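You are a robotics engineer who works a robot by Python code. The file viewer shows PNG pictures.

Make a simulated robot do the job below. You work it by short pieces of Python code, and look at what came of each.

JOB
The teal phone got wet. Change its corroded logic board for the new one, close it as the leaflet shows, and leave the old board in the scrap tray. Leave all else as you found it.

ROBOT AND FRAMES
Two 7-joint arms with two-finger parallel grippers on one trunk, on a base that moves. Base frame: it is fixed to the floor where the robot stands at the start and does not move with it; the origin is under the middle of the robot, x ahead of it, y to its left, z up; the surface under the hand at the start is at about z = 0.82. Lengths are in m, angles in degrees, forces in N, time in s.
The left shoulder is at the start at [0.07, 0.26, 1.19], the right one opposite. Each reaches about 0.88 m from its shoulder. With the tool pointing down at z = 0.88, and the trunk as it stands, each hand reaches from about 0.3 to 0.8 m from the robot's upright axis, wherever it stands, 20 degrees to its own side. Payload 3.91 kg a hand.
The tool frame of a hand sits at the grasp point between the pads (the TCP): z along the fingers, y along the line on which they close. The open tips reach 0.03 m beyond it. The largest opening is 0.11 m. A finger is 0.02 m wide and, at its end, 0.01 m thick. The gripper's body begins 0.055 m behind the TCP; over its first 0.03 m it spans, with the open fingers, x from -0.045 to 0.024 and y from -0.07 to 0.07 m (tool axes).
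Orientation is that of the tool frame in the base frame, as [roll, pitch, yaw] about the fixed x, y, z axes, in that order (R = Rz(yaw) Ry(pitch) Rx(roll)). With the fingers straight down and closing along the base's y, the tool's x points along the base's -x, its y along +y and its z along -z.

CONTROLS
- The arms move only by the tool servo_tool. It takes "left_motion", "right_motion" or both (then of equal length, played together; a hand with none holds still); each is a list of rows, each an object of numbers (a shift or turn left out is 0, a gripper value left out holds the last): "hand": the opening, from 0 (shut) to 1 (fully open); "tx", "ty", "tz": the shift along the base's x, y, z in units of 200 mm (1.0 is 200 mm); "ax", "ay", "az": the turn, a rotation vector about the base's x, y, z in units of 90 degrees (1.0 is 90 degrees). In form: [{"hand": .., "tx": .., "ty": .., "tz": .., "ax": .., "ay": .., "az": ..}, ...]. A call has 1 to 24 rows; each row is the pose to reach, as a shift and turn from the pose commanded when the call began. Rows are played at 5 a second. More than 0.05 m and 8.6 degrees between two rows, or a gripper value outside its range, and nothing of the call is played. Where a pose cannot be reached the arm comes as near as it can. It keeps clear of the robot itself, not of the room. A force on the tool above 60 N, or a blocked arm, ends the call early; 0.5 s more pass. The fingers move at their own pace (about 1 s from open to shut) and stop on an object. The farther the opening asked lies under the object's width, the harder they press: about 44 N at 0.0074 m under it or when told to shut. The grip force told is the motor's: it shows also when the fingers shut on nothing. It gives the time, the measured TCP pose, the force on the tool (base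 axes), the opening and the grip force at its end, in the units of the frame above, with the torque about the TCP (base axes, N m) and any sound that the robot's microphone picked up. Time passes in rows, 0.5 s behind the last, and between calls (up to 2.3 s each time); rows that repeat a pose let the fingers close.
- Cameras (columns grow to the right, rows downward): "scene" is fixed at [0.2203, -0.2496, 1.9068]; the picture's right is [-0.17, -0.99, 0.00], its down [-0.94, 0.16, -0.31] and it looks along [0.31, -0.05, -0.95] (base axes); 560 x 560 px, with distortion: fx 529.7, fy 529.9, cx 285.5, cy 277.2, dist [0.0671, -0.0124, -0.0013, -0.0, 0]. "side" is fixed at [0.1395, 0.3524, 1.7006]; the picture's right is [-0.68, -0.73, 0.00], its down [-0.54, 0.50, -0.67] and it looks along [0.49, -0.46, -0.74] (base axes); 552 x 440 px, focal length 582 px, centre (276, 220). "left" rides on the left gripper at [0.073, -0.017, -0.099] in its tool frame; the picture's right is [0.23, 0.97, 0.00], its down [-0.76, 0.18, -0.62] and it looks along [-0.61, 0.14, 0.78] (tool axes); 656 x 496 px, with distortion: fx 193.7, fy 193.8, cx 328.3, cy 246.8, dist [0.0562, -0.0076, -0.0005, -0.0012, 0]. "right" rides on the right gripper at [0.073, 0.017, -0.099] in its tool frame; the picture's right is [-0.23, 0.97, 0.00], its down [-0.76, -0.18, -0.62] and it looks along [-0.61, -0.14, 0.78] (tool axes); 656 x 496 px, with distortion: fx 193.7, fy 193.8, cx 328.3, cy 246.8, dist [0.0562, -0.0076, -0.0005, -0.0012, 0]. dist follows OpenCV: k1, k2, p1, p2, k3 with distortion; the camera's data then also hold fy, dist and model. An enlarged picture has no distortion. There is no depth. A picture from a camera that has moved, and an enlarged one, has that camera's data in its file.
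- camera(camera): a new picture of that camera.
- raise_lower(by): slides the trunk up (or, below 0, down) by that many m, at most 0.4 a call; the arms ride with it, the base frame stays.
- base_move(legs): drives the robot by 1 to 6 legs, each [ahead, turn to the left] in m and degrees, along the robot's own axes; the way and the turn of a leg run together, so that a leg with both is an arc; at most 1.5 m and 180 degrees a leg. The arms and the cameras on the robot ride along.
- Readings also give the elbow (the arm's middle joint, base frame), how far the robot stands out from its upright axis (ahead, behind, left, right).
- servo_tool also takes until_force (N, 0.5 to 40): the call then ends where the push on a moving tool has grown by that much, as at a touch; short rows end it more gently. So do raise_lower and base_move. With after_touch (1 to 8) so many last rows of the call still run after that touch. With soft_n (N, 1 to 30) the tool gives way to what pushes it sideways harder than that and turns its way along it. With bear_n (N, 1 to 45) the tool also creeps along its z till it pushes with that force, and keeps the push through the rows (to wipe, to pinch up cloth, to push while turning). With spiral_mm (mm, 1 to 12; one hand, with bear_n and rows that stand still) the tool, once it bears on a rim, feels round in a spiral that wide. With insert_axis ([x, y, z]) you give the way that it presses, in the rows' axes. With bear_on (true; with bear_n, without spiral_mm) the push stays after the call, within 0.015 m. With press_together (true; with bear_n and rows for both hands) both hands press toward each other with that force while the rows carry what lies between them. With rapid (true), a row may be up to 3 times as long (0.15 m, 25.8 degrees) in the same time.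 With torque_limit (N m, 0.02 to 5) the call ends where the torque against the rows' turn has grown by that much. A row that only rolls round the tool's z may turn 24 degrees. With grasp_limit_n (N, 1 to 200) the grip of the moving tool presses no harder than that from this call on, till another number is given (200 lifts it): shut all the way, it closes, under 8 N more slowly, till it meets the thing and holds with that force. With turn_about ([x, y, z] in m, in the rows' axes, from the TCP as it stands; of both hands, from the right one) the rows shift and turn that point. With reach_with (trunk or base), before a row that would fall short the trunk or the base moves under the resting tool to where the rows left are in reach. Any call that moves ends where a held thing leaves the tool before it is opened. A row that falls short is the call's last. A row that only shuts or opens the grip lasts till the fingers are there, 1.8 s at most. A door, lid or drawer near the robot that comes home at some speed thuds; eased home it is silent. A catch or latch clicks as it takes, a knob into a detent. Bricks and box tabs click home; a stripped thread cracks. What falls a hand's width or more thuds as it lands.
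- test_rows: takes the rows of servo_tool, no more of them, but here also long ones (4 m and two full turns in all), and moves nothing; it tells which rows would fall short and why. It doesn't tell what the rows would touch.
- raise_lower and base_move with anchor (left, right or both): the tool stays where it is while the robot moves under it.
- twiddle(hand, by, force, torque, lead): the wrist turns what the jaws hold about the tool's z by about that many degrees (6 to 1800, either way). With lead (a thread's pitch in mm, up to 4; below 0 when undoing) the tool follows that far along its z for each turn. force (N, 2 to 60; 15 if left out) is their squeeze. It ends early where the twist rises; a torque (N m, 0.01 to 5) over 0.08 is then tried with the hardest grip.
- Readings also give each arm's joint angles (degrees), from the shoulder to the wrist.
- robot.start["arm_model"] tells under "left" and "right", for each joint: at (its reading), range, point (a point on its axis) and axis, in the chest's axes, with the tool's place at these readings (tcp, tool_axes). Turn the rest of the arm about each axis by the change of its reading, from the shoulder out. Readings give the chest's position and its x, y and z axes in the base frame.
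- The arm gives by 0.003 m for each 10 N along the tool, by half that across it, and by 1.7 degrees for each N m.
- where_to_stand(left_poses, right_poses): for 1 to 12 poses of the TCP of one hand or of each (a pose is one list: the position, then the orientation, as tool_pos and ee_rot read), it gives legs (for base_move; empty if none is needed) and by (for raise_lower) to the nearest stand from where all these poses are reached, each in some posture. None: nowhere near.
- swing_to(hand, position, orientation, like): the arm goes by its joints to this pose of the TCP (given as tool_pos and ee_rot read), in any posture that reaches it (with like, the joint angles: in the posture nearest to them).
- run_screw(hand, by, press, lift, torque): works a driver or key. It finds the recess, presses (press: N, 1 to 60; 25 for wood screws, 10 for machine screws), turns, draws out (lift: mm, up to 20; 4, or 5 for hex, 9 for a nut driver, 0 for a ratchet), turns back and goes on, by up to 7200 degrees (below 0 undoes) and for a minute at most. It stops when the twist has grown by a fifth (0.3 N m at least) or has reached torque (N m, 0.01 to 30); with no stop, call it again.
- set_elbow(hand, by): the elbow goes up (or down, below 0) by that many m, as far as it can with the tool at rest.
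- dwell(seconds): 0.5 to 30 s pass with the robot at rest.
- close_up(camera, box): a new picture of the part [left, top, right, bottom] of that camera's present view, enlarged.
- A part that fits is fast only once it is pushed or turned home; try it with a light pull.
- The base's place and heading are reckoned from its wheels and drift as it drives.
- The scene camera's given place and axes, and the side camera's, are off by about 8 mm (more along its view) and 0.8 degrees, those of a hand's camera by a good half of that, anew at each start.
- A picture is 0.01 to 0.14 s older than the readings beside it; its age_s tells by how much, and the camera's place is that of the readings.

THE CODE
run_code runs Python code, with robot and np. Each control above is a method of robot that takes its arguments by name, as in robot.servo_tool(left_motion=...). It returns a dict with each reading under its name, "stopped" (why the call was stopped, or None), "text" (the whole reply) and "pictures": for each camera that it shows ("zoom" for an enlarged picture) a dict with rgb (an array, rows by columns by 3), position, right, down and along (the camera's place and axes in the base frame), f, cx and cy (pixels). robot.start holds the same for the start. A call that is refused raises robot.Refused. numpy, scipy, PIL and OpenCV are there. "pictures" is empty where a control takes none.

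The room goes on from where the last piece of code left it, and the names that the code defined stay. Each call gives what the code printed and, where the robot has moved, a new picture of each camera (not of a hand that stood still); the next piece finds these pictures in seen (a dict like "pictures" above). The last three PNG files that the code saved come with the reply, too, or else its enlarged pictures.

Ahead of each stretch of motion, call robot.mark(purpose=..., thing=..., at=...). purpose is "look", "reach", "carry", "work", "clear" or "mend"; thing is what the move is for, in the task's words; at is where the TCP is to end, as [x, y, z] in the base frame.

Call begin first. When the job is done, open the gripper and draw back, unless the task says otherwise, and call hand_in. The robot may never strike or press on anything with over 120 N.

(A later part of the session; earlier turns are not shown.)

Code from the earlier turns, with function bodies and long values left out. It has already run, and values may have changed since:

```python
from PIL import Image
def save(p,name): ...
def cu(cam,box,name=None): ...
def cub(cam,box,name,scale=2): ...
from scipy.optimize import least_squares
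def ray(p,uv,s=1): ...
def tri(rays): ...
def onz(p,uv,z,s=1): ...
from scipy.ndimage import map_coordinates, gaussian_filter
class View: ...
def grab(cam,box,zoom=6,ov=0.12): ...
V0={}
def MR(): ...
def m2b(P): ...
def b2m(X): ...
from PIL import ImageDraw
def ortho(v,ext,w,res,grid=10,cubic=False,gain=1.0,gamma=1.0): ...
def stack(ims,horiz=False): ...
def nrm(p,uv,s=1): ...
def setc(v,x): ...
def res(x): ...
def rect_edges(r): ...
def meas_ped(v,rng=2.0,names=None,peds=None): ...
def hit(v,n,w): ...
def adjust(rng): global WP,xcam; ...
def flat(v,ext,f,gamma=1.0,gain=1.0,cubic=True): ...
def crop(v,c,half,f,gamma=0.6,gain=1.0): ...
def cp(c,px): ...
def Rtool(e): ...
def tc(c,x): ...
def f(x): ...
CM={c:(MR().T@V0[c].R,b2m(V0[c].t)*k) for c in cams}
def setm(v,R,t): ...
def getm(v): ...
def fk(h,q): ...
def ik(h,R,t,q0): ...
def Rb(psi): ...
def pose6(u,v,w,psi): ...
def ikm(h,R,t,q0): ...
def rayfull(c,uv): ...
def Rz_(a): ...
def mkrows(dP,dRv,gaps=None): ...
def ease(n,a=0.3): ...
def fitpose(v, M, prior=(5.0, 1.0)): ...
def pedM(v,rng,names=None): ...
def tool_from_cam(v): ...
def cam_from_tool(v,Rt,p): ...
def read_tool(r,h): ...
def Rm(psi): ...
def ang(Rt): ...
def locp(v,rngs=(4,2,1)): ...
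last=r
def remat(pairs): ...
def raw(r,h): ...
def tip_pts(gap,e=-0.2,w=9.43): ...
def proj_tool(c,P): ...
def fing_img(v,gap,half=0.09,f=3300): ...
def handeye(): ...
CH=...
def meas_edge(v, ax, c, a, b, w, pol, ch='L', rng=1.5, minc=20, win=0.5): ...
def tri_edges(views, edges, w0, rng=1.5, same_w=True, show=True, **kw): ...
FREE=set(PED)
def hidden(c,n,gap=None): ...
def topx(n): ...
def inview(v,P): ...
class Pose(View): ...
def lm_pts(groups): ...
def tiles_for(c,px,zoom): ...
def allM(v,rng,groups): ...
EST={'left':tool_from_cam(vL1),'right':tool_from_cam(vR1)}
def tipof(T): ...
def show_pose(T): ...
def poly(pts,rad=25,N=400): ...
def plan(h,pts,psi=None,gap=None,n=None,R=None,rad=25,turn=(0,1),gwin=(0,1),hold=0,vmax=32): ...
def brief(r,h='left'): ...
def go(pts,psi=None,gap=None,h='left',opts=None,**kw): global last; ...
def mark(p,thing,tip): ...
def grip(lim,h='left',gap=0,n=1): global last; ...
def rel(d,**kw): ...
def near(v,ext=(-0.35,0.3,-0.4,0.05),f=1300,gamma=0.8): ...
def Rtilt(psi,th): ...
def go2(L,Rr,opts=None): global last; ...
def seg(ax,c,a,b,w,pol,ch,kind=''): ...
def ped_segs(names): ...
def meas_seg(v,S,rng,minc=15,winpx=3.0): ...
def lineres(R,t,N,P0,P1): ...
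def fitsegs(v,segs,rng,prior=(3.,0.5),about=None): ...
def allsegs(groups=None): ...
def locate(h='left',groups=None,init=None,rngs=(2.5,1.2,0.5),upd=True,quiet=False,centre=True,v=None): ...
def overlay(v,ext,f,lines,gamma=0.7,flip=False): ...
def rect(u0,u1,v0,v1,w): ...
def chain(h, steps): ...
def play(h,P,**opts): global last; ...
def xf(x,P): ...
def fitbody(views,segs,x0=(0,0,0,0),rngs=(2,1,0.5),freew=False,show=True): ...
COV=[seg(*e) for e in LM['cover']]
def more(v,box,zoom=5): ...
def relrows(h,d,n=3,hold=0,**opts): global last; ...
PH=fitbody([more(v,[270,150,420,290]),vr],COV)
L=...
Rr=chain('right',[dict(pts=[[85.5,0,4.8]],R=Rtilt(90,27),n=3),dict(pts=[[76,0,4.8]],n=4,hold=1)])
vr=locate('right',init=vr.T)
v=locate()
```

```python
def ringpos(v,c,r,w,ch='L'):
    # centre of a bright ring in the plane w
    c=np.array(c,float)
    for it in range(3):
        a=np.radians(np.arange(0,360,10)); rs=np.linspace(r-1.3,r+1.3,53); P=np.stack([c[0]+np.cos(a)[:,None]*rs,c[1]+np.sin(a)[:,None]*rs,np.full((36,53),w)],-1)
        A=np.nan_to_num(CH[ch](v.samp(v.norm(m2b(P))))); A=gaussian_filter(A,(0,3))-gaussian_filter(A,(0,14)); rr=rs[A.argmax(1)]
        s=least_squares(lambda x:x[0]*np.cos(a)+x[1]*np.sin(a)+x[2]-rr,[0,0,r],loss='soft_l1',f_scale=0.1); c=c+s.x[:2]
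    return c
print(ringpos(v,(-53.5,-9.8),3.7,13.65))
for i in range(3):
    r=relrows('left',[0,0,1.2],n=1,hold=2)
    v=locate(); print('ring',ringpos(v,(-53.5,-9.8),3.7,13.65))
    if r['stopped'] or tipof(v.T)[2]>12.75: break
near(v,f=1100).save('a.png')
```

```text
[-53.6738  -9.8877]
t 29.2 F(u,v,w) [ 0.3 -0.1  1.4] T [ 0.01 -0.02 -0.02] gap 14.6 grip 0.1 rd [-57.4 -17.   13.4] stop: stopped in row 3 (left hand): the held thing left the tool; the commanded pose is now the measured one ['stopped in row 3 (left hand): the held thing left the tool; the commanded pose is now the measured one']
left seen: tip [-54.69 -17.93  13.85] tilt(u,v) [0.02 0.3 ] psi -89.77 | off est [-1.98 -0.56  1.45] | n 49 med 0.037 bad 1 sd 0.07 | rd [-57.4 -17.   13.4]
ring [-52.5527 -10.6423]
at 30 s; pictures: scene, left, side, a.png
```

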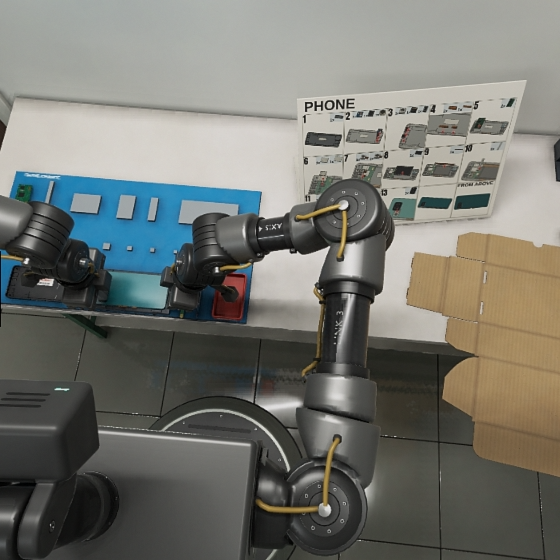

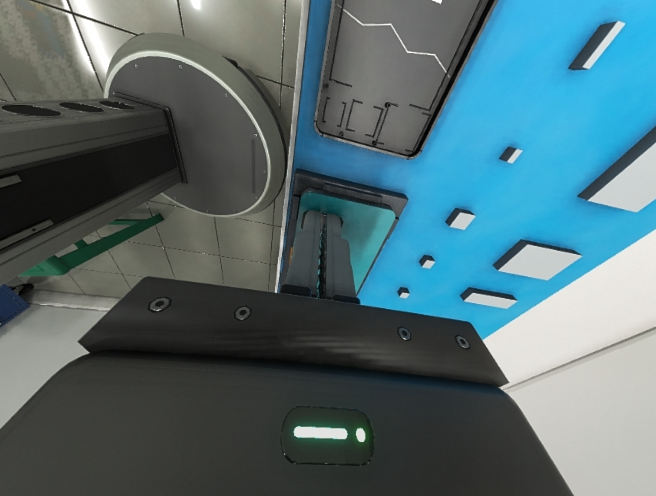

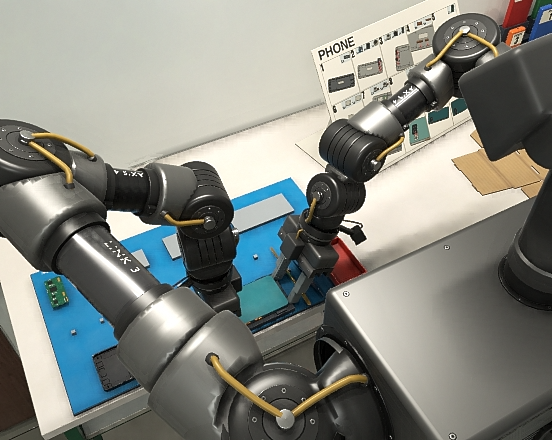

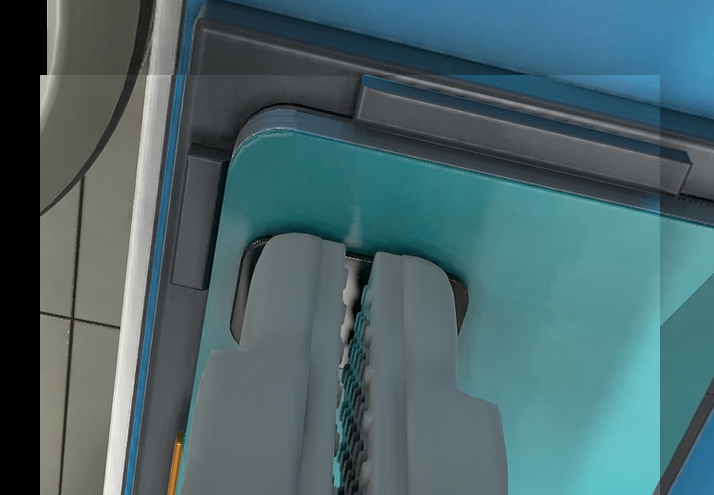

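```python
brief(last,'right')
mark('mend','lens cover',[-53.6,-17.4,12])
play('left',chain('left',[dict(pts=[[-53.6,-17.4,15.0]],psi=-90,n=1),dict(pts=[[-53.6,-17.4,15.0]],gap=34,n=1,hold=1),dict(pts=[[-53.6,-17.4,11.3]],psi=-90,gap=34,n=3,hold=2)]))
EST['left']=(EST['left'][0],EST['left'][1]+[0,0,0.8]); v=locate(); vopen=v
print('rings',ringpos(v,(-53.5,-9.8),3.7,13.65),ringpos(v,(-53.5,-23.3),4.9,13.65))
r=grip(6); print(r['left_finger_gap']); v6=locate()
r=grip(30); print(r['left_finger_gap']); v30=locate()
print('rings',ringpos(v30,(-53.5,-9.8),3.7,13.65),ringpos(v30,(-53.5,-23.3),4.9,13.65))
stack([flat(x,(-0.2,0.16,-0.23,-0.03),3300,gamma=0.6) for x in (v6,v30)]).save('a.png')
```

```text
t 29.2 F(u,v,w) [ 6.6 -0.2  0.1] T [-0.   -0.18 -0.01] gap 47.9 grip 0.0 rd [81.   0.8  2.1] stop: stopped in row 3 (left hand): the held thing left the tool; the commanded pose is now the measured one ['stopped in row 3 (left hand): the held thing left the tool; the commanded pose is now the measured one']
t 31.9 F(u,v,w) [-0.6 -0.5  1.7] T [-0.02  0.05 -0.01] gap 34.1 grip 0.0 rd [-55.7 -16.6  10.4] stop: None []
left seen: tip [-53.83 -17.57  12.17] tilt(u,v) [ 0.04 -0.17] psi -89.72 | off est [-0.23 -0.17  0.07] | n 47 med 0.022 bad 0 sd 0.06 | rd [-55.7 -16.6  10.4]
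rings [-53.6683  -9.8224] [-53.6691 -23.2828]
t 33.0 F(u,v,w) [ 0.4 -0.3  2.5] T [-0.01 -0.04 -0.02] gap 30.6 grip 4.8 rd [-55.4 -16.3  10.4] stop: None []
0.0306
left seen: tip [-53.63 -17.27  12.14] tilt(u,v) [ 0.06 -0.04] psi -89.76 | off est [ 0.2   0.3  -0.03] | n 47 med 0.023 bad 0 sd 0.06 | rd [-55.4 -16.3  10.4]
t 34.0 F(u,v,w) [-1.6 -0.   3.6] T [-0.01  0.02 -0.02] gap 30.1 grip 24.0 rd [-55.4 -16.3  10.4] stop: None []
0.0301
left seen: tip [-53.55 -17.28  12.1 ] tilt(u,v) [0.1  0.07] psi -89.77 | off est [ 0.08 -0.01 -0.04] | n 48 med 0.024 bad 0 sd 0.06 | rd [-55.4 -16.3  10.4]
rings [-53.6871  -9.8139] [-53.6733 -23.2797]
at 34 s; pictures: scene, left, side, a.png
```

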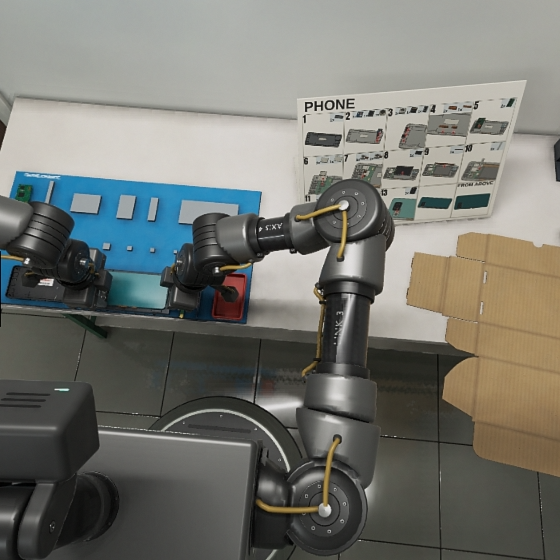

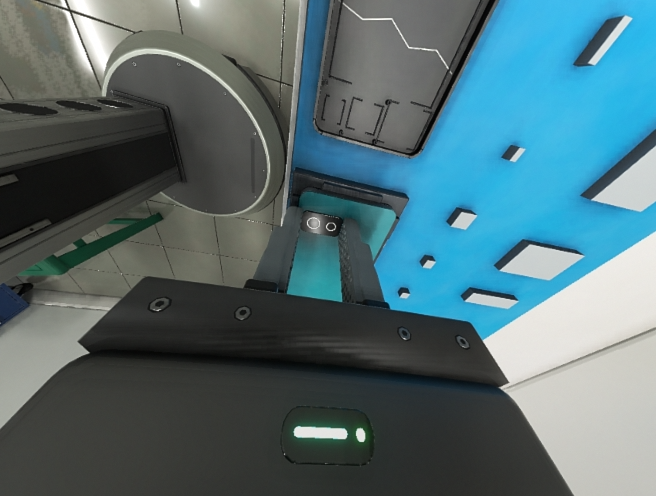

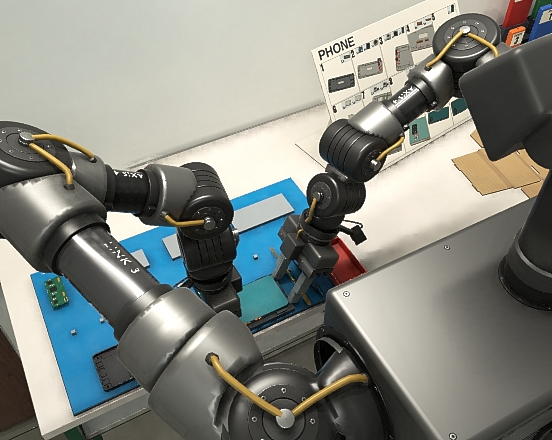

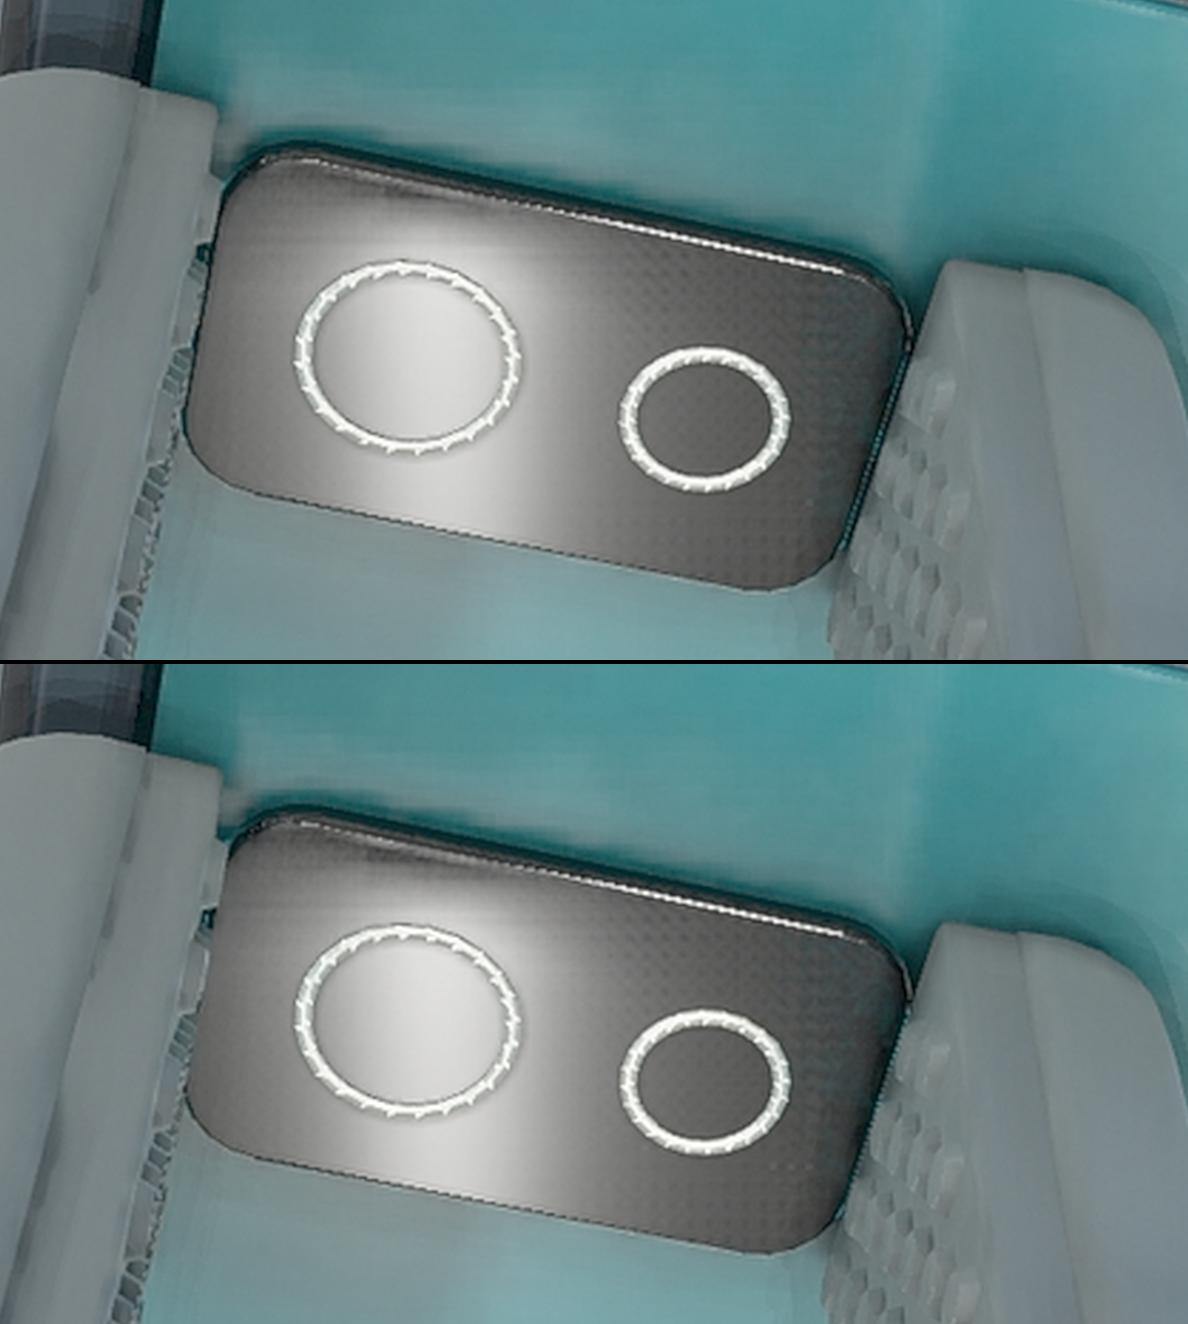

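```python
r=relrows('left',[-3,0,0.7],n=2,hold=3)
v=locate(); print('rings',ringpos(v,(-53.5,-9.8),3.7,13.65),ringpos(v,(-53.5,-23.3),4.9,13.65))
r=robot.dwell(seconds=1.0); last=r; brief(r)
v=locate(); print('rings',ringpos(v,(-53.5,-9.8),3.7,13.65),ringpos(v,(-53.5,-23.3),4.9,13.65))
flat(v,(-0.2,0.16,-0.23,-0.03),2000,gamma=0.6).save('a.png')
```

```text
t 35.1 F(u,v,w) [2.1 0.4 0. ] T [ 0.02 -0.07 -0.05] gap 30.1 grip 23.9 rd [-59.2 -17.5  11.6] stop: None []
left seen: tip [-55.52 -17.27  12.21] tilt(u,v) [ 0.1  -0.09] psi -89.76 | off est [-1.96  0.01  0.11] | n 49 med 0.018 bad 0 sd 0.06 | rd [-59.2 -17.5  11.6]
rings [-53.6679  -9.7793] [-53.6582 -23.2655]
t 36.1 F(u,v,w) [1.8 0.5 0.5] T [ 0.02 -0.09 -0.02] gap 30.1 grip 23.6 rd [-59.3 -17.6  11.6] stop: None []
left seen: tip [-55.6  -17.28  12.23] tilt(u,v) [ 0.1  -0.08] psi -89.76 | off est [-0.08 -0.01  0.02] | n 48 med 0.022 bad 0 sd 0.06 | rd [-59.3 -17.6  11.6]
rings [-53.6718  -9.8029] [-53.6533 -23.265 ]
at 36 s; pictures: scene, side, a.png
```

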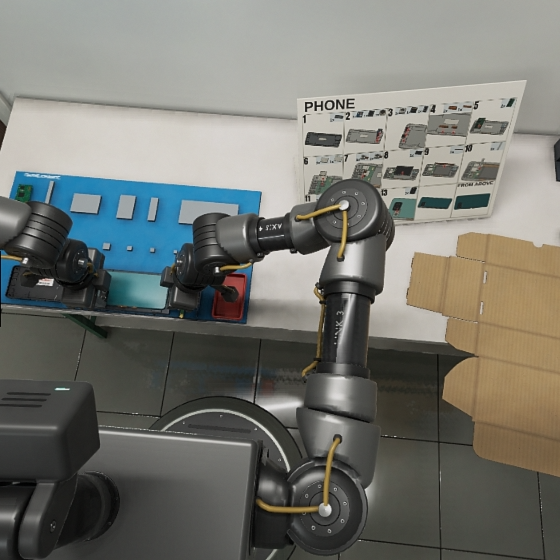

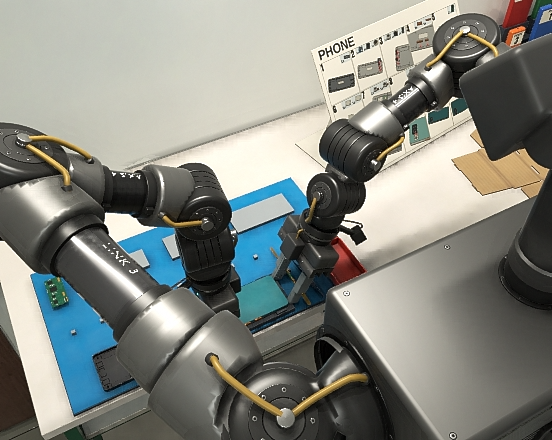

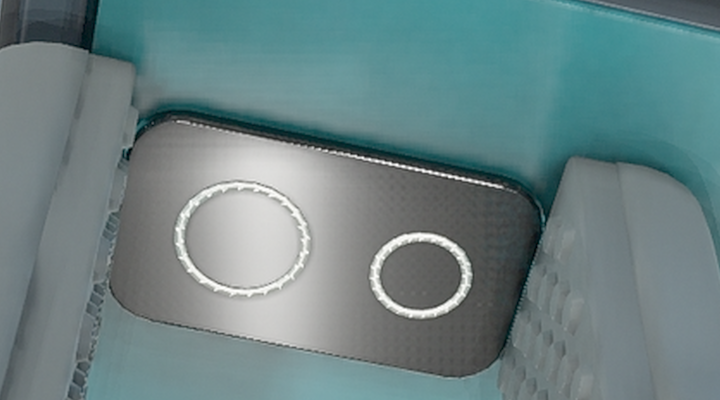

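```python
relrows('right',[-5.5,0,0.6],n=3)
grip(200)
r=relrows('left',[5,0,-0.3],n=3,hold=3)
v=locate(init=(v.T[0],v.T[1]+[1.5,0,0])); print('rings',ringpos(v,(-53.5,-9.8),3.7,13.65),ringpos(v,(-53.5,-23.3),4.9,13.65))
flat(v,(-0.2,0.16,-0.23,-0.03),2000,gamma=0.6).save('a.png')
```

```text
t 36.9 F(u,v,w) [14.5 -1.3  0.9] T [-0.06 -0.3   0.03] gap 47.6 grip 0.0 rd [81.9  0.9  2.4] stop: None []
t 37.9 F(u,v,w) [-3.3  0.3 -0.2] T [-0.01  0.11 -0.02] gap 29.7 grip 42.4 rd [-59.2 -17.6  11.6] stop: None []
t 39.2 F(u,v,w) [-2.  -1.1  0.8] T [-0.    0.08  0.02] gap 29.7 grip 42.9 rd [-53.1 -17.1  12.3] stop: None []
left seen: tip [-53.35 -17.05  12.66] tilt(u,v) [ 0.13 -0.04] psi -89.67 | off est [0.75 0.23 0.43] | n 9 med 0.030 bad 0 sd 3.02 | rd [-53.1 -17.1  12.3]
rings [-52.7922 -13.8499] [-55.0852 -22.791 ]
at 39 s; pictures: scene, left, side, a.png
```

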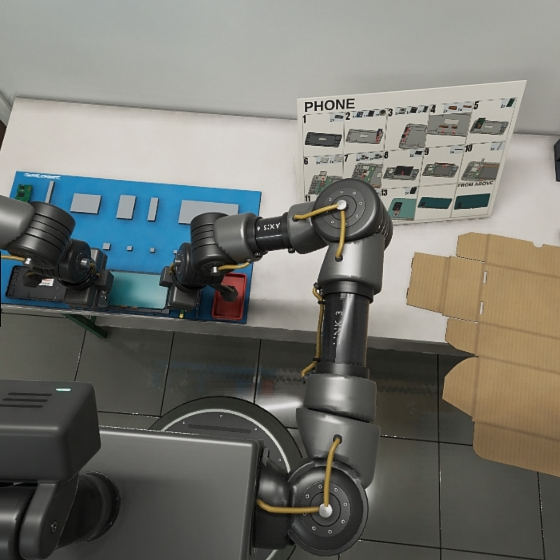

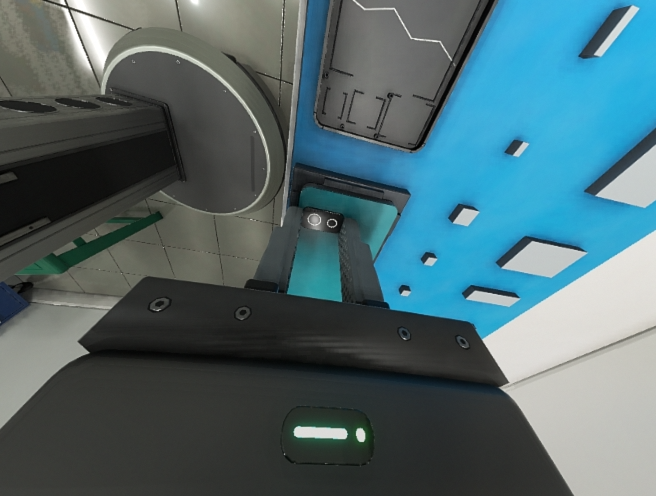

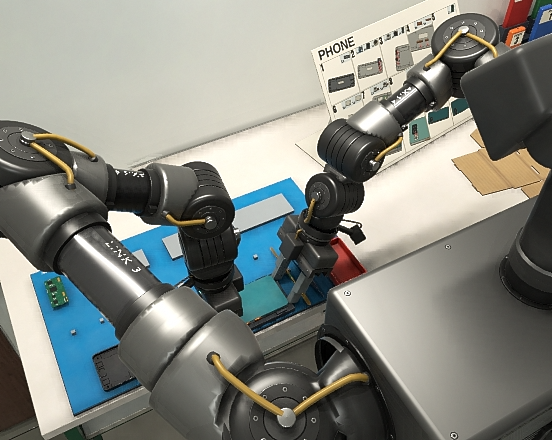

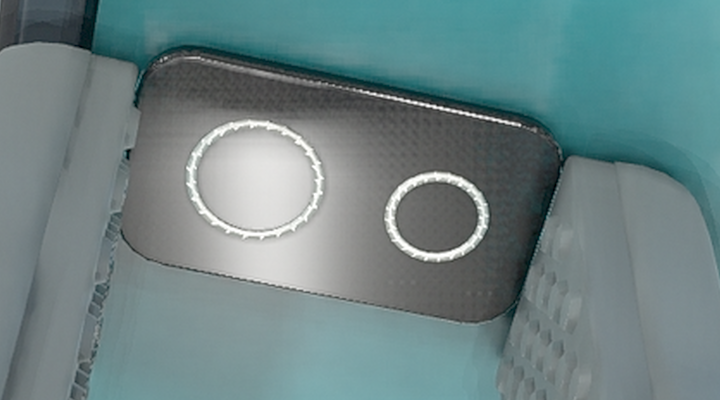

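```python
v=locate(v=v,init=(v.T[0],v.T[1]+[3.5,0,-0.4]),rngs=(3,2,1,0.5)); print('rings',ringpos(v,(-53.5,-9.8),3.7,13.65),ringpos(v,(-53.5,-23.3),4.9,13.65))
r=relrows('left',[-5.5,0,0],n=1,hold=1,until_force=7); brief(last,'right')
v=locate(init=(v.T[0],v.T[1]+[-3.5,0,0]),rngs=(3.5,2,1,0.5)); print('rings',ringpos(v,(-53.5,-9.8),3.7,13.65),ringpos(v,(-53.5,-23.3),4.9,13.65))
flat(v,(-0.2,0.16,-0.26,-0.03),2000,gamma=0.6).save('a.png')
```

```text
left seen: tip [-50.61 -17.16  12.68] tilt(u,v) [ 0.14 -0.14] psi -89.79 | off est [-0.76 -0.1   0.42] | n 47 med 0.020 bad 0 sd 0.06 | rd [-53.1 -17.1  12.3]
rings [-53.627   -9.6896] [-53.5989 -23.1569]
t 39.8 F(u,v,w) [1.7 1.3 0.1] T [ 0.05 -0.09  0.01] gap 29.7 grip 42.7 rd [-55.5 -16.   12.2] stop: None []
t 39.8 F(u,v,w) [13.5 -2.   1. ] T [-0.03 -0.3   0.01] gap 47.7 grip 0.1 rd [81.8  1.2  2.4] stop: None []
left seen: tip [-52.56 -17.16  13.04] tilt(u,v) [ 0.24 -0.55] psi -89.76 | off est [ 1.56 -0.    0.36] | n 47 med 0.020 bad 0 sd 0.06 | rd [-55.5 -16.   12.2]
rings [-53.6777  -9.6878] [-53.6493 -23.1553]
at 40 s; pictures: scene, side, a.png
```

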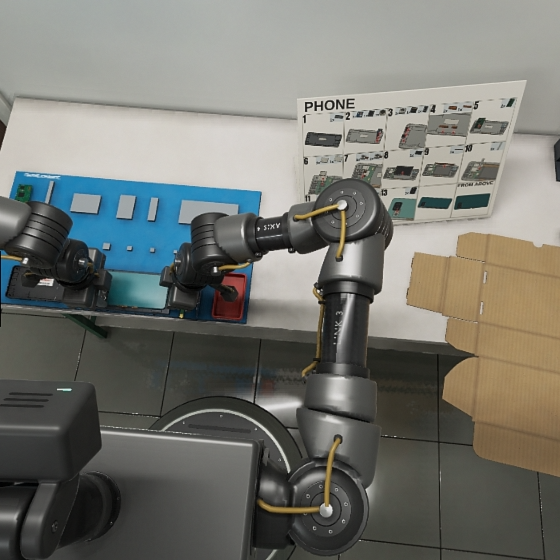

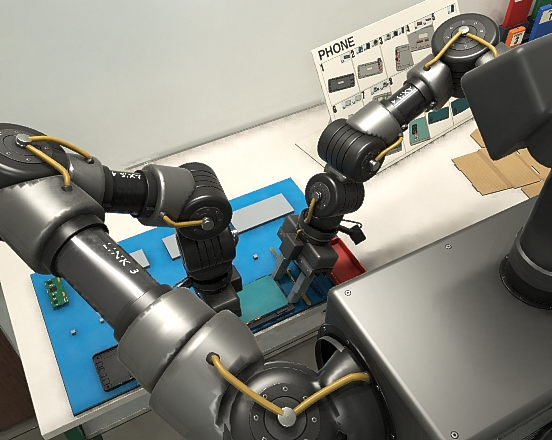

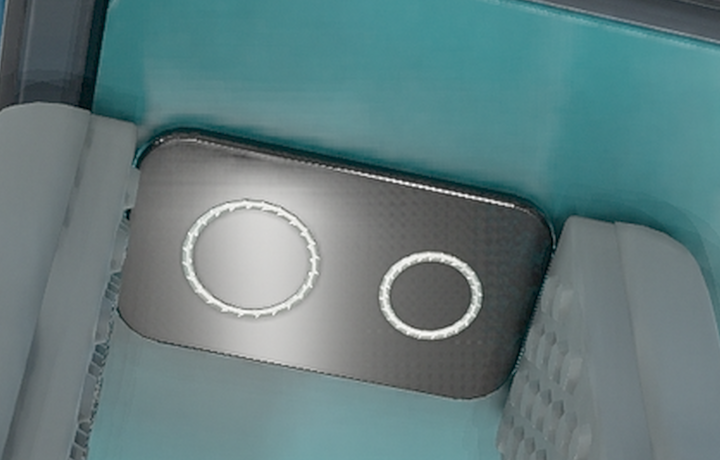

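```python
Rq=Rtilt(90,27); EST['right']=(Rq,np.array([77,0.3,4.5])-30*Rq[:,2])
Pr=chain('right',[dict(pts=[[88,0,5],[88,0,27],[14,-5,27],[14,-5,21]],R=Rtilt(90,35),rad=8,n=12,turn=(0.2,0.9))])
print(robot.test_rows(right_motion=Pr[0])['text'])
s=ease(3); PL=(mkrows(s[:,None]*(MR()@np.array([1.2,0,-2.6])/1000),np.zeros((3,3))),v.T)
mark('reach','back cover, to hold the phone down',[14,-5,18])
go2(PL,Pr)
vr=locate('right',init=(Pr[1][0],tipof(read_tool(last,'right'))+[1.3,0,1]-30*Pr[1][0][:,2]),rngs=(3.5,2,1,0.5)); v=locate()
```

```text
every row is in reach
t 42.5 F(u,v,w) [-1.3  1.   6.3] T [-0.04  0.05  0.01] gap 29.7 grip 43.5 rd [-56.8 -15.2  11.7] stop: None ['heard: pop']
t 42.5 F(u,v,w) [ 0.3 -0.7  0.7] T [ 0.01 -0.02  0.05] gap 48.3 grip 0.0 rd [11.8 -3.  19.3] stop: None ['heard: pop']
right seen: tip [14.17 -4.54 20.18] tilt(u,v) [-0.28 33.8 ] psi 89.89 | off est [ 1.08 -1.57 -0.12] | n 47 med 0.042 bad 0 sd 0.08 | rd [11.8 -3.  19.3]
left seen: tip [-53.88 -16.67  12.06] tilt(u,v) [ 0.19 -0.27] psi -89.70 | off est [-1.32  0.49 -0.99] | n 48 med 0.019 bad 0 sd 0.06 | rd [-56.8 -15.2  11.7]
at 43 s; pictures: scene, right, side, 352_zoom.png, 353_zoom.png, 354_zoom.png
```

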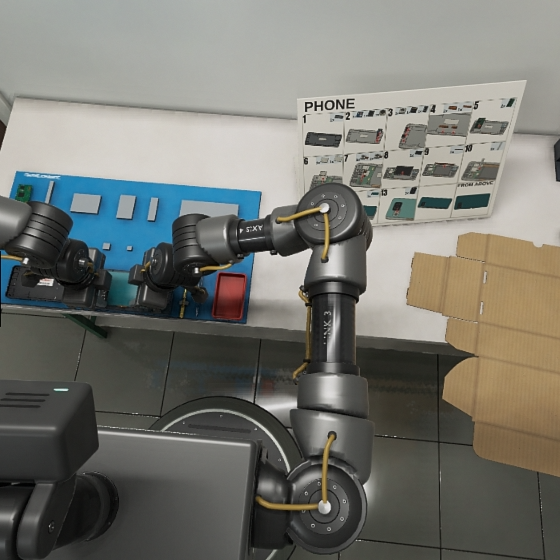

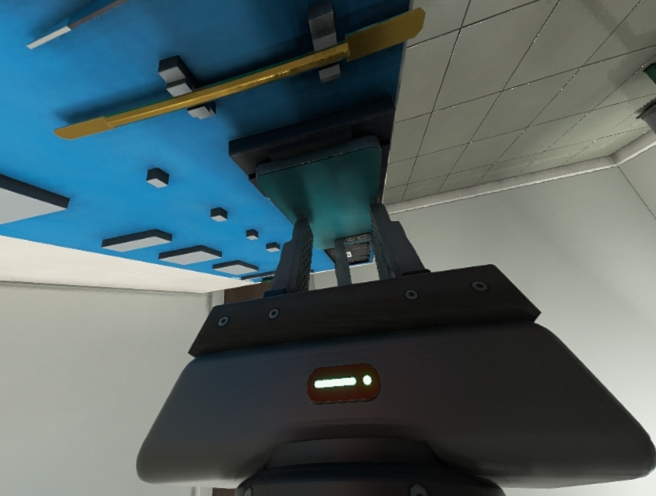

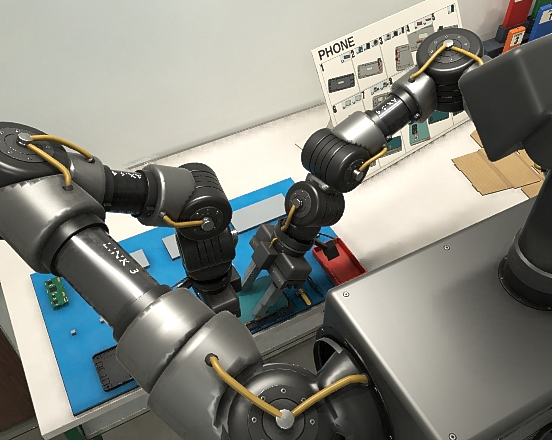

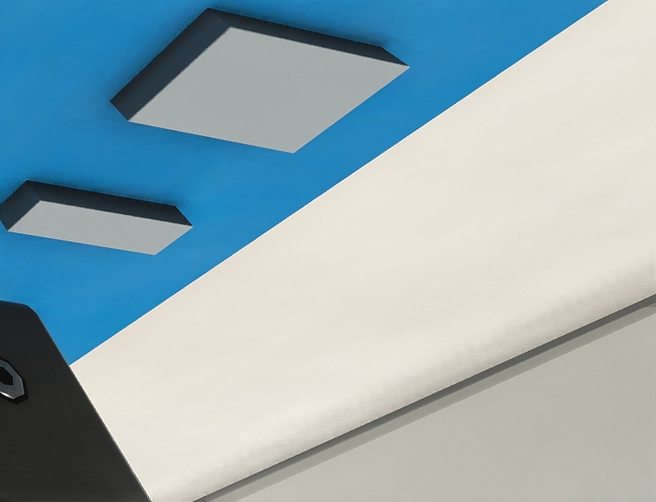

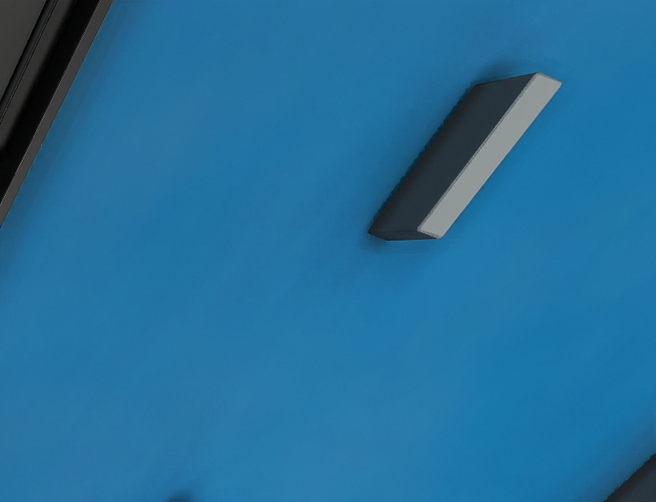

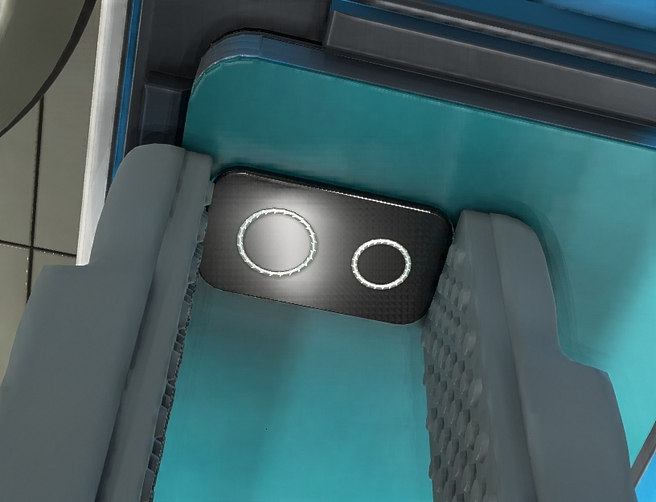

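```python
more(v,[270,150,420,290]); more(vr,[240,130,400,270],5)
print('rings',ringpos(v,(-53.5,-9.8),3.7,13.65),ringpos(v,(-53.5,-23.3),4.9,13.65))
x=fitbody([v,vr],COV,x0=PH,freew=True); fitbody([v],COV,x0=PH); fitbody([vr],COV,x0=PH)
overlay(vr,(-0.45,0.35,-0.6,0.12),1500,[],flip=True,gamma=0.6).save('a.png')
flat(v,(-0.2,0.3,-0.36,-0.1),2400,gamma=0.6).save('b.png')
```

```text
rings [-54.3466  -9.2188] [-54.3654 -22.6863]
body [-0.49 -0.15  0.05 -0.02] sd [0.05 0.04 0.05 0.07] n 11 res [(1, 0, 0.18)]
body [-0.52 -0.5  -0.25  0.  ] sd [0.06 0.27 0.25 0.  ] n 3 res []
body [ 0.04 -0.21  0.19  0.  ] sd [0.16 0.14 0.18 0.  ] n 5 res []
at 43 s; pictures: a.png, b.png
```

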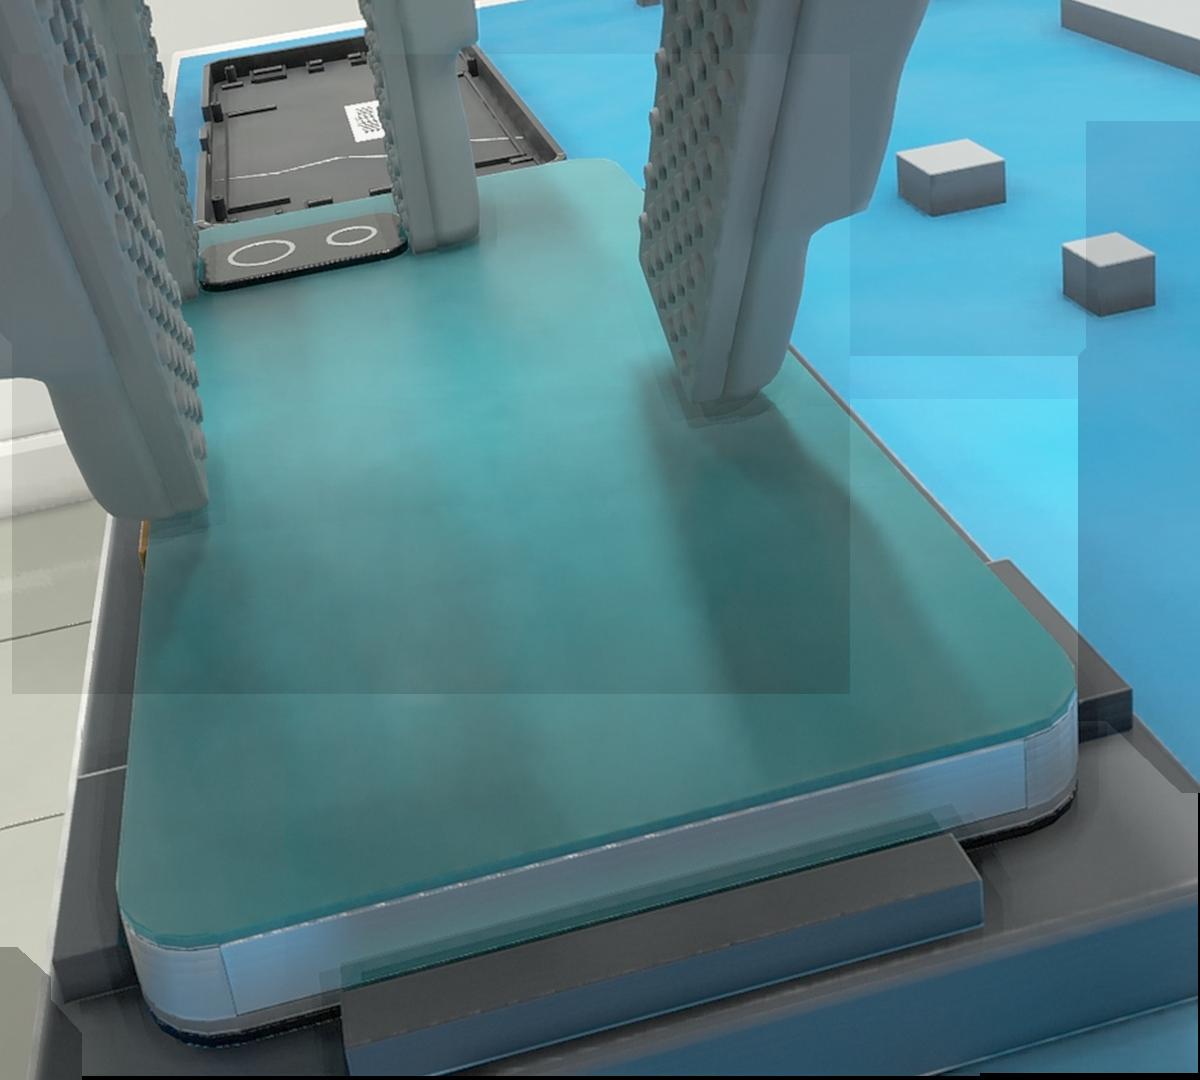

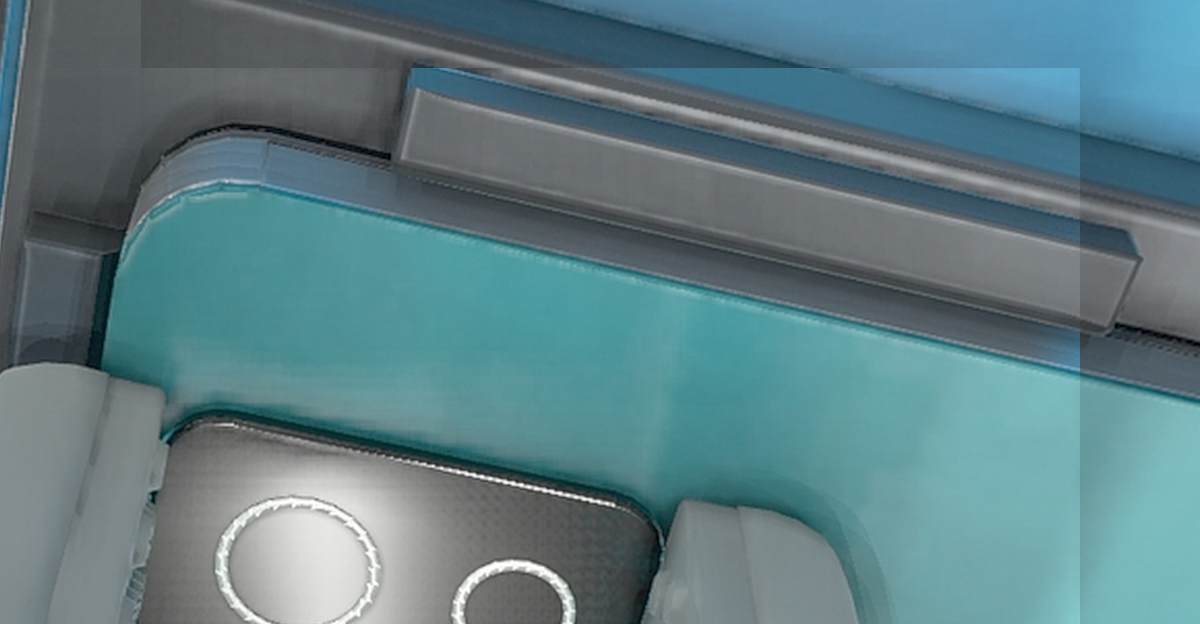

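```python
def blank(): Image.new('RGB',(8,8)).save('a.png')
mark('carry','lens cover',[205,96,0.4])
relrows('left',[0,0,12],n=4,grasp_limit_n=25)
v=locate(init=(v.T[0],v.T[1]+[0,0,9.5]),rngs=(3.5,2,1,0.5))
vr=locate('right',quiet=True); more(vr,[320,220,400,290],6)
stack([near(v,f=1100),overlay(vr,(-0.05,0.3,-0.1,0.15),2000,[],flip=True)],True).save('a.png')
```

```text
t 44.3 F(u,v,w) [-0.   0.8 -0.4] T [-0.04 -0.02  0.02] gap 30.0 grip 27.8 rd [-55.8 -16.3  20.3] stop: None []
left seen: tip [-53.28 -16.23  21.2 ] tilt(u,v) [ 0.18 -0.28] psi -89.72 | off est [ 0.6   0.43 -0.36] | n 49 med 0.026 bad 0 sd 0.06 | rd [-55.8 -16.3  20.3]
at 44 s; pictures: scene, left, side, a.png
```

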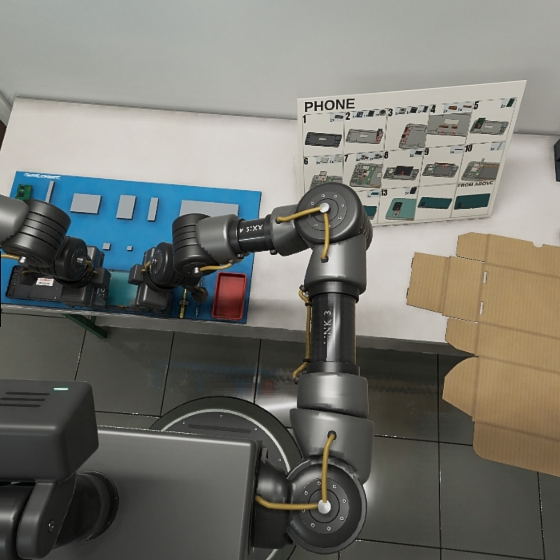

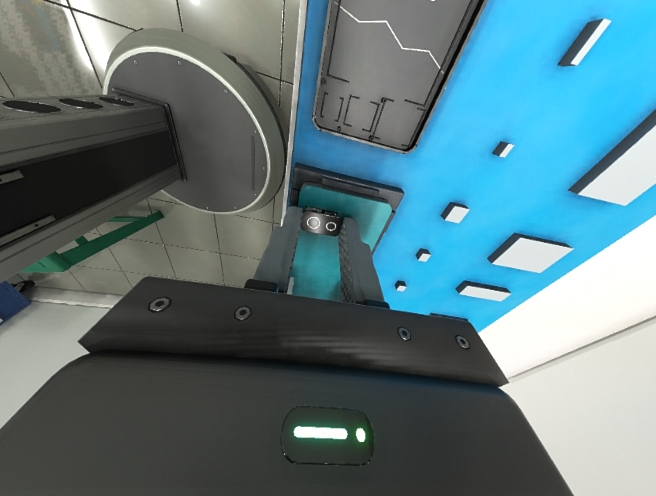

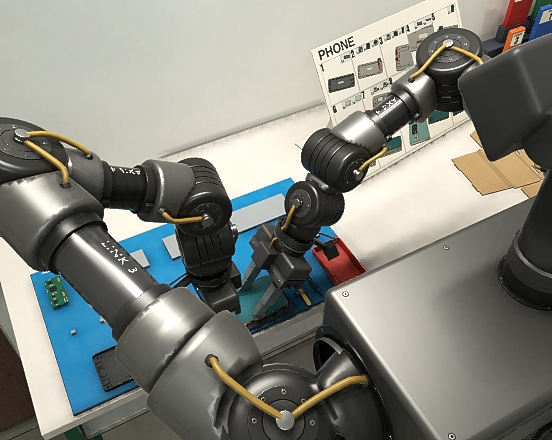

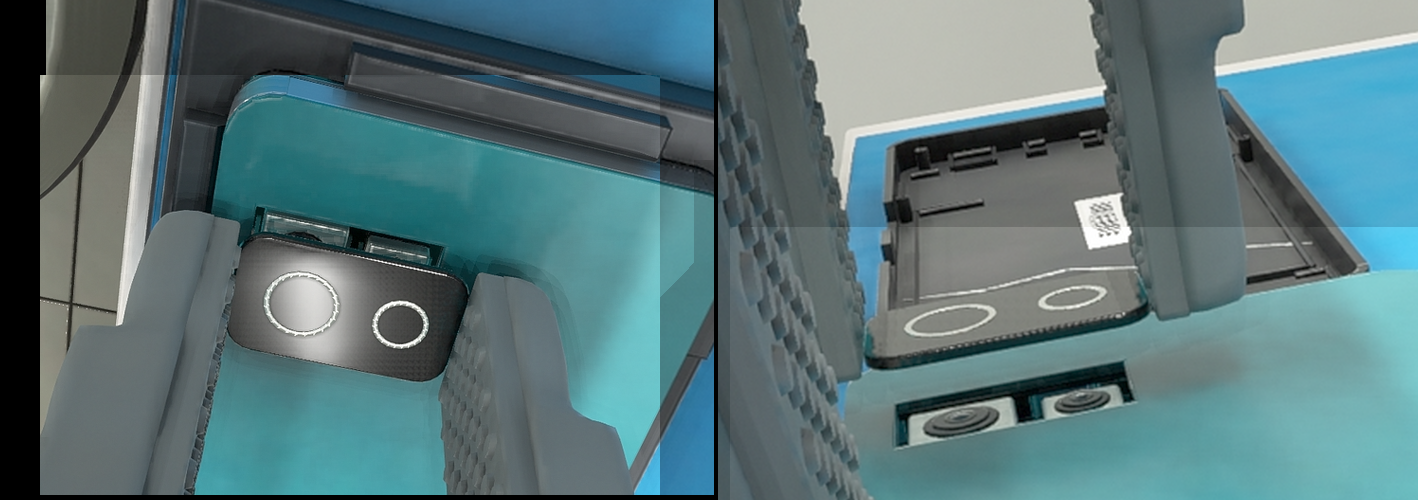

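```python
SEAT={'lens':dict(c=(-53.0,-17.0))}
Pr=plan('right',[[20,-5,60],[340,-20,150]],R=Rtilt(90,35),rad=40,n=16,gap=48)
PL=plan('left',[[-53,-16,50],[205.5,96,50],[205.5,96,5]],psi=-90,n=18)
PL=([dict(tx=0.,ty=0.,tz=0.)]*3+PL[0],PL[1])
print(robot.test_rows(left_motion=PL[0],right_motion=Pr[0]+[Pr[0][-1]]*5)['text'])
```

```text
every row is in reach
at 44 s; pictures: scene, side
```

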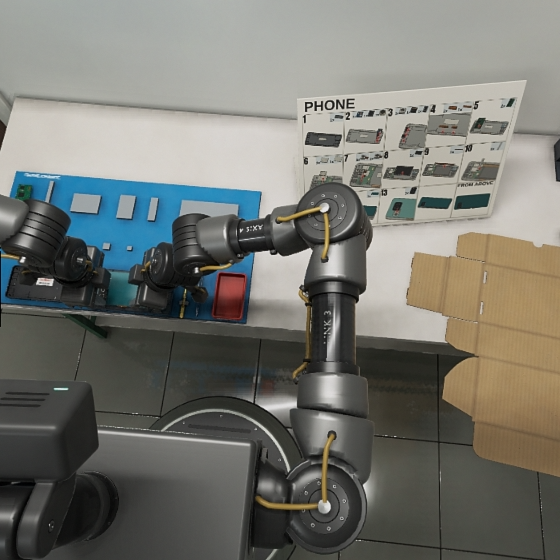

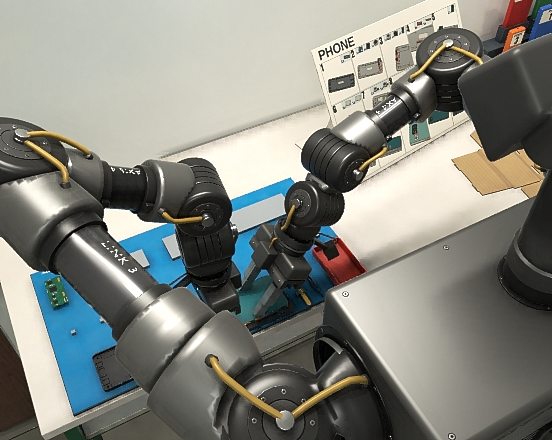

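```python
go2(PL,Pr)
FREE.discard('lens')
v=locate(rngs=(3,2,1,0.5))
near(v,f=1000).save('a.png')
```

```text
t 48.8 F(u,v,w) [ 0.3 -0.3 -0.7] T [-0.04  0.02  0.01] gap 30.0 grip 27.2 rd [204.1  96.1   4.9] stop: None []
t 48.8 F(u,v,w) [ 0.   0.2 -0.2] T [ 0.03 -0.06  0.  ] gap 48.3 grip 0.1 rd [338.3 -18.2 148.4] stop: None []
left seen: tip [205.8   96.6    5.15] tilt(u,v) [ 0.06 -0.01] psi -90.19 | off est [0.3  0.6  0.15] | n 14 med 0.014 bad 0 sd 0.10 | rd [204.1  96.1   4.9]
at 49 s; pictures: scene, right, left, side, a.png
```

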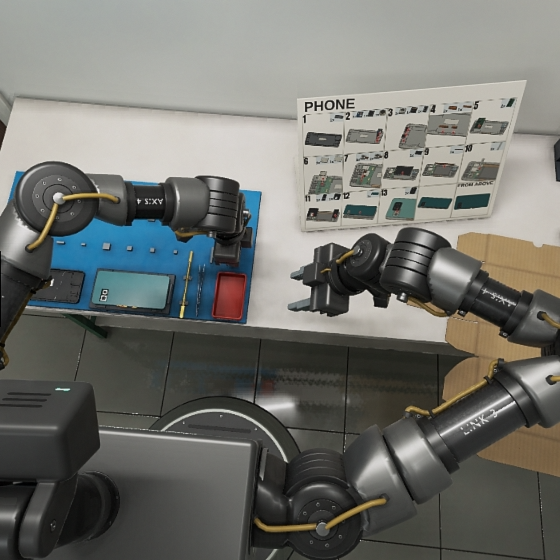

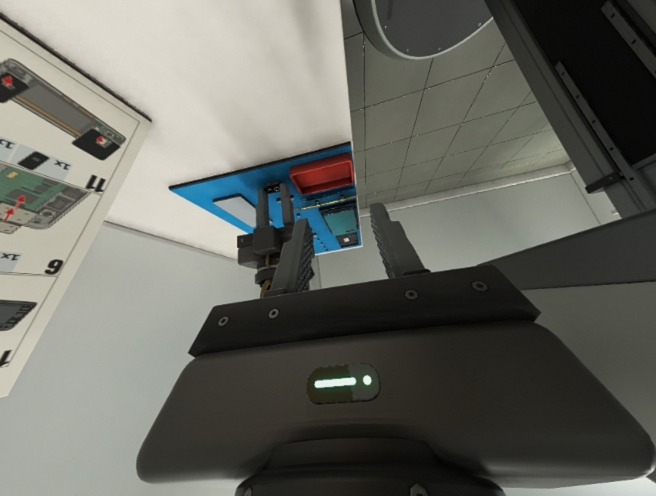

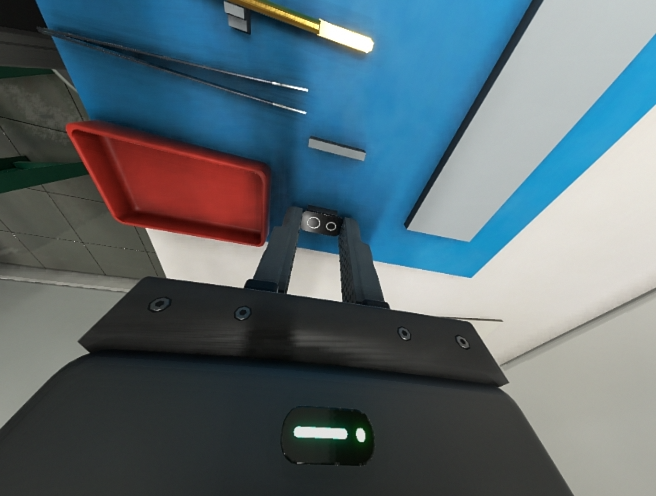

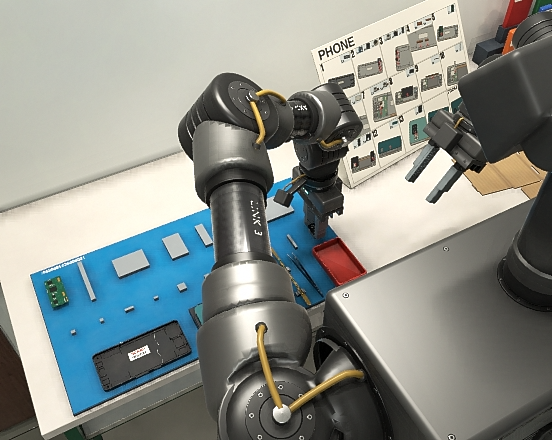

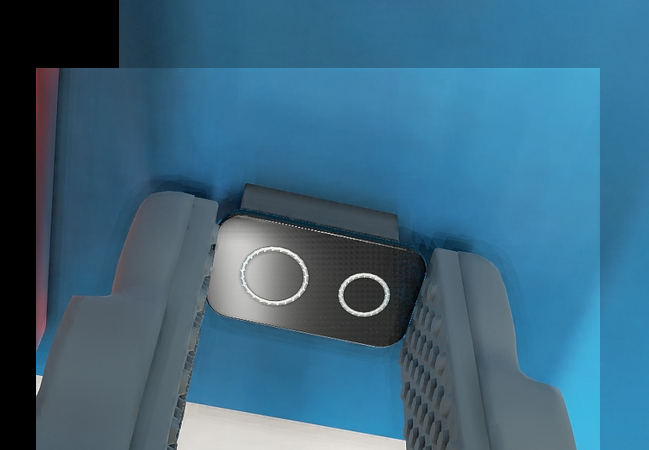

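```python
def scene(box=(85,255,182,325)):
    s=grab('scene',list(box)); setm(s,*CM['scene']); return s
vs=scene(); PH=fitbody([vs],COV,x0=PH)
def vert(v,P0,du,dw,L,Hh,res,gamma=0.6):
    a=(np.arange(int(L*res))+0.5)/res; b=Hh-(np.arange(int(Hh*res))+0.5)/res; A,B=np.meshgrid(a,b)
    P=np.array(P0,float)+A[...,None]*np.array(du,float)+B[...,None]*np.array(dw,float)
    im=np.nan_to_num(v.samp(v.norm(m2b(P)),True)); I=Image.fromarray(np.clip(255*(np.clip(im,0,255)/255)**gamma,0,255).astype(np.uint8)); d=ImageDraw.Draw(I)
    for w in range(int(np.ceil(P0[2])),int(P0[2]+Hh)+1):
        y=(P0[2]+Hh-w)*res; d.line([0,y,10,y],fill=(255,255,0)); d.text((12,y-5),str(w),fill=(255,255,0))
    return I
stack([vert(x,[-30,-36.05,4],[1,0,0],[0,0,1],56,10,20) for x in (V0['side'],V0['left'],V0['scene'])]+[vert(vr,[75.5,-28,4],[0,1,0],[0,0,1],56,10,20)]).save('a.png')
```

```text
body [-0.96 -0.33 -0.06  0.  ] sd [0.05 0.03 0.04 0.  ] n 11 res []
at 49 s; pictures: a.png
```

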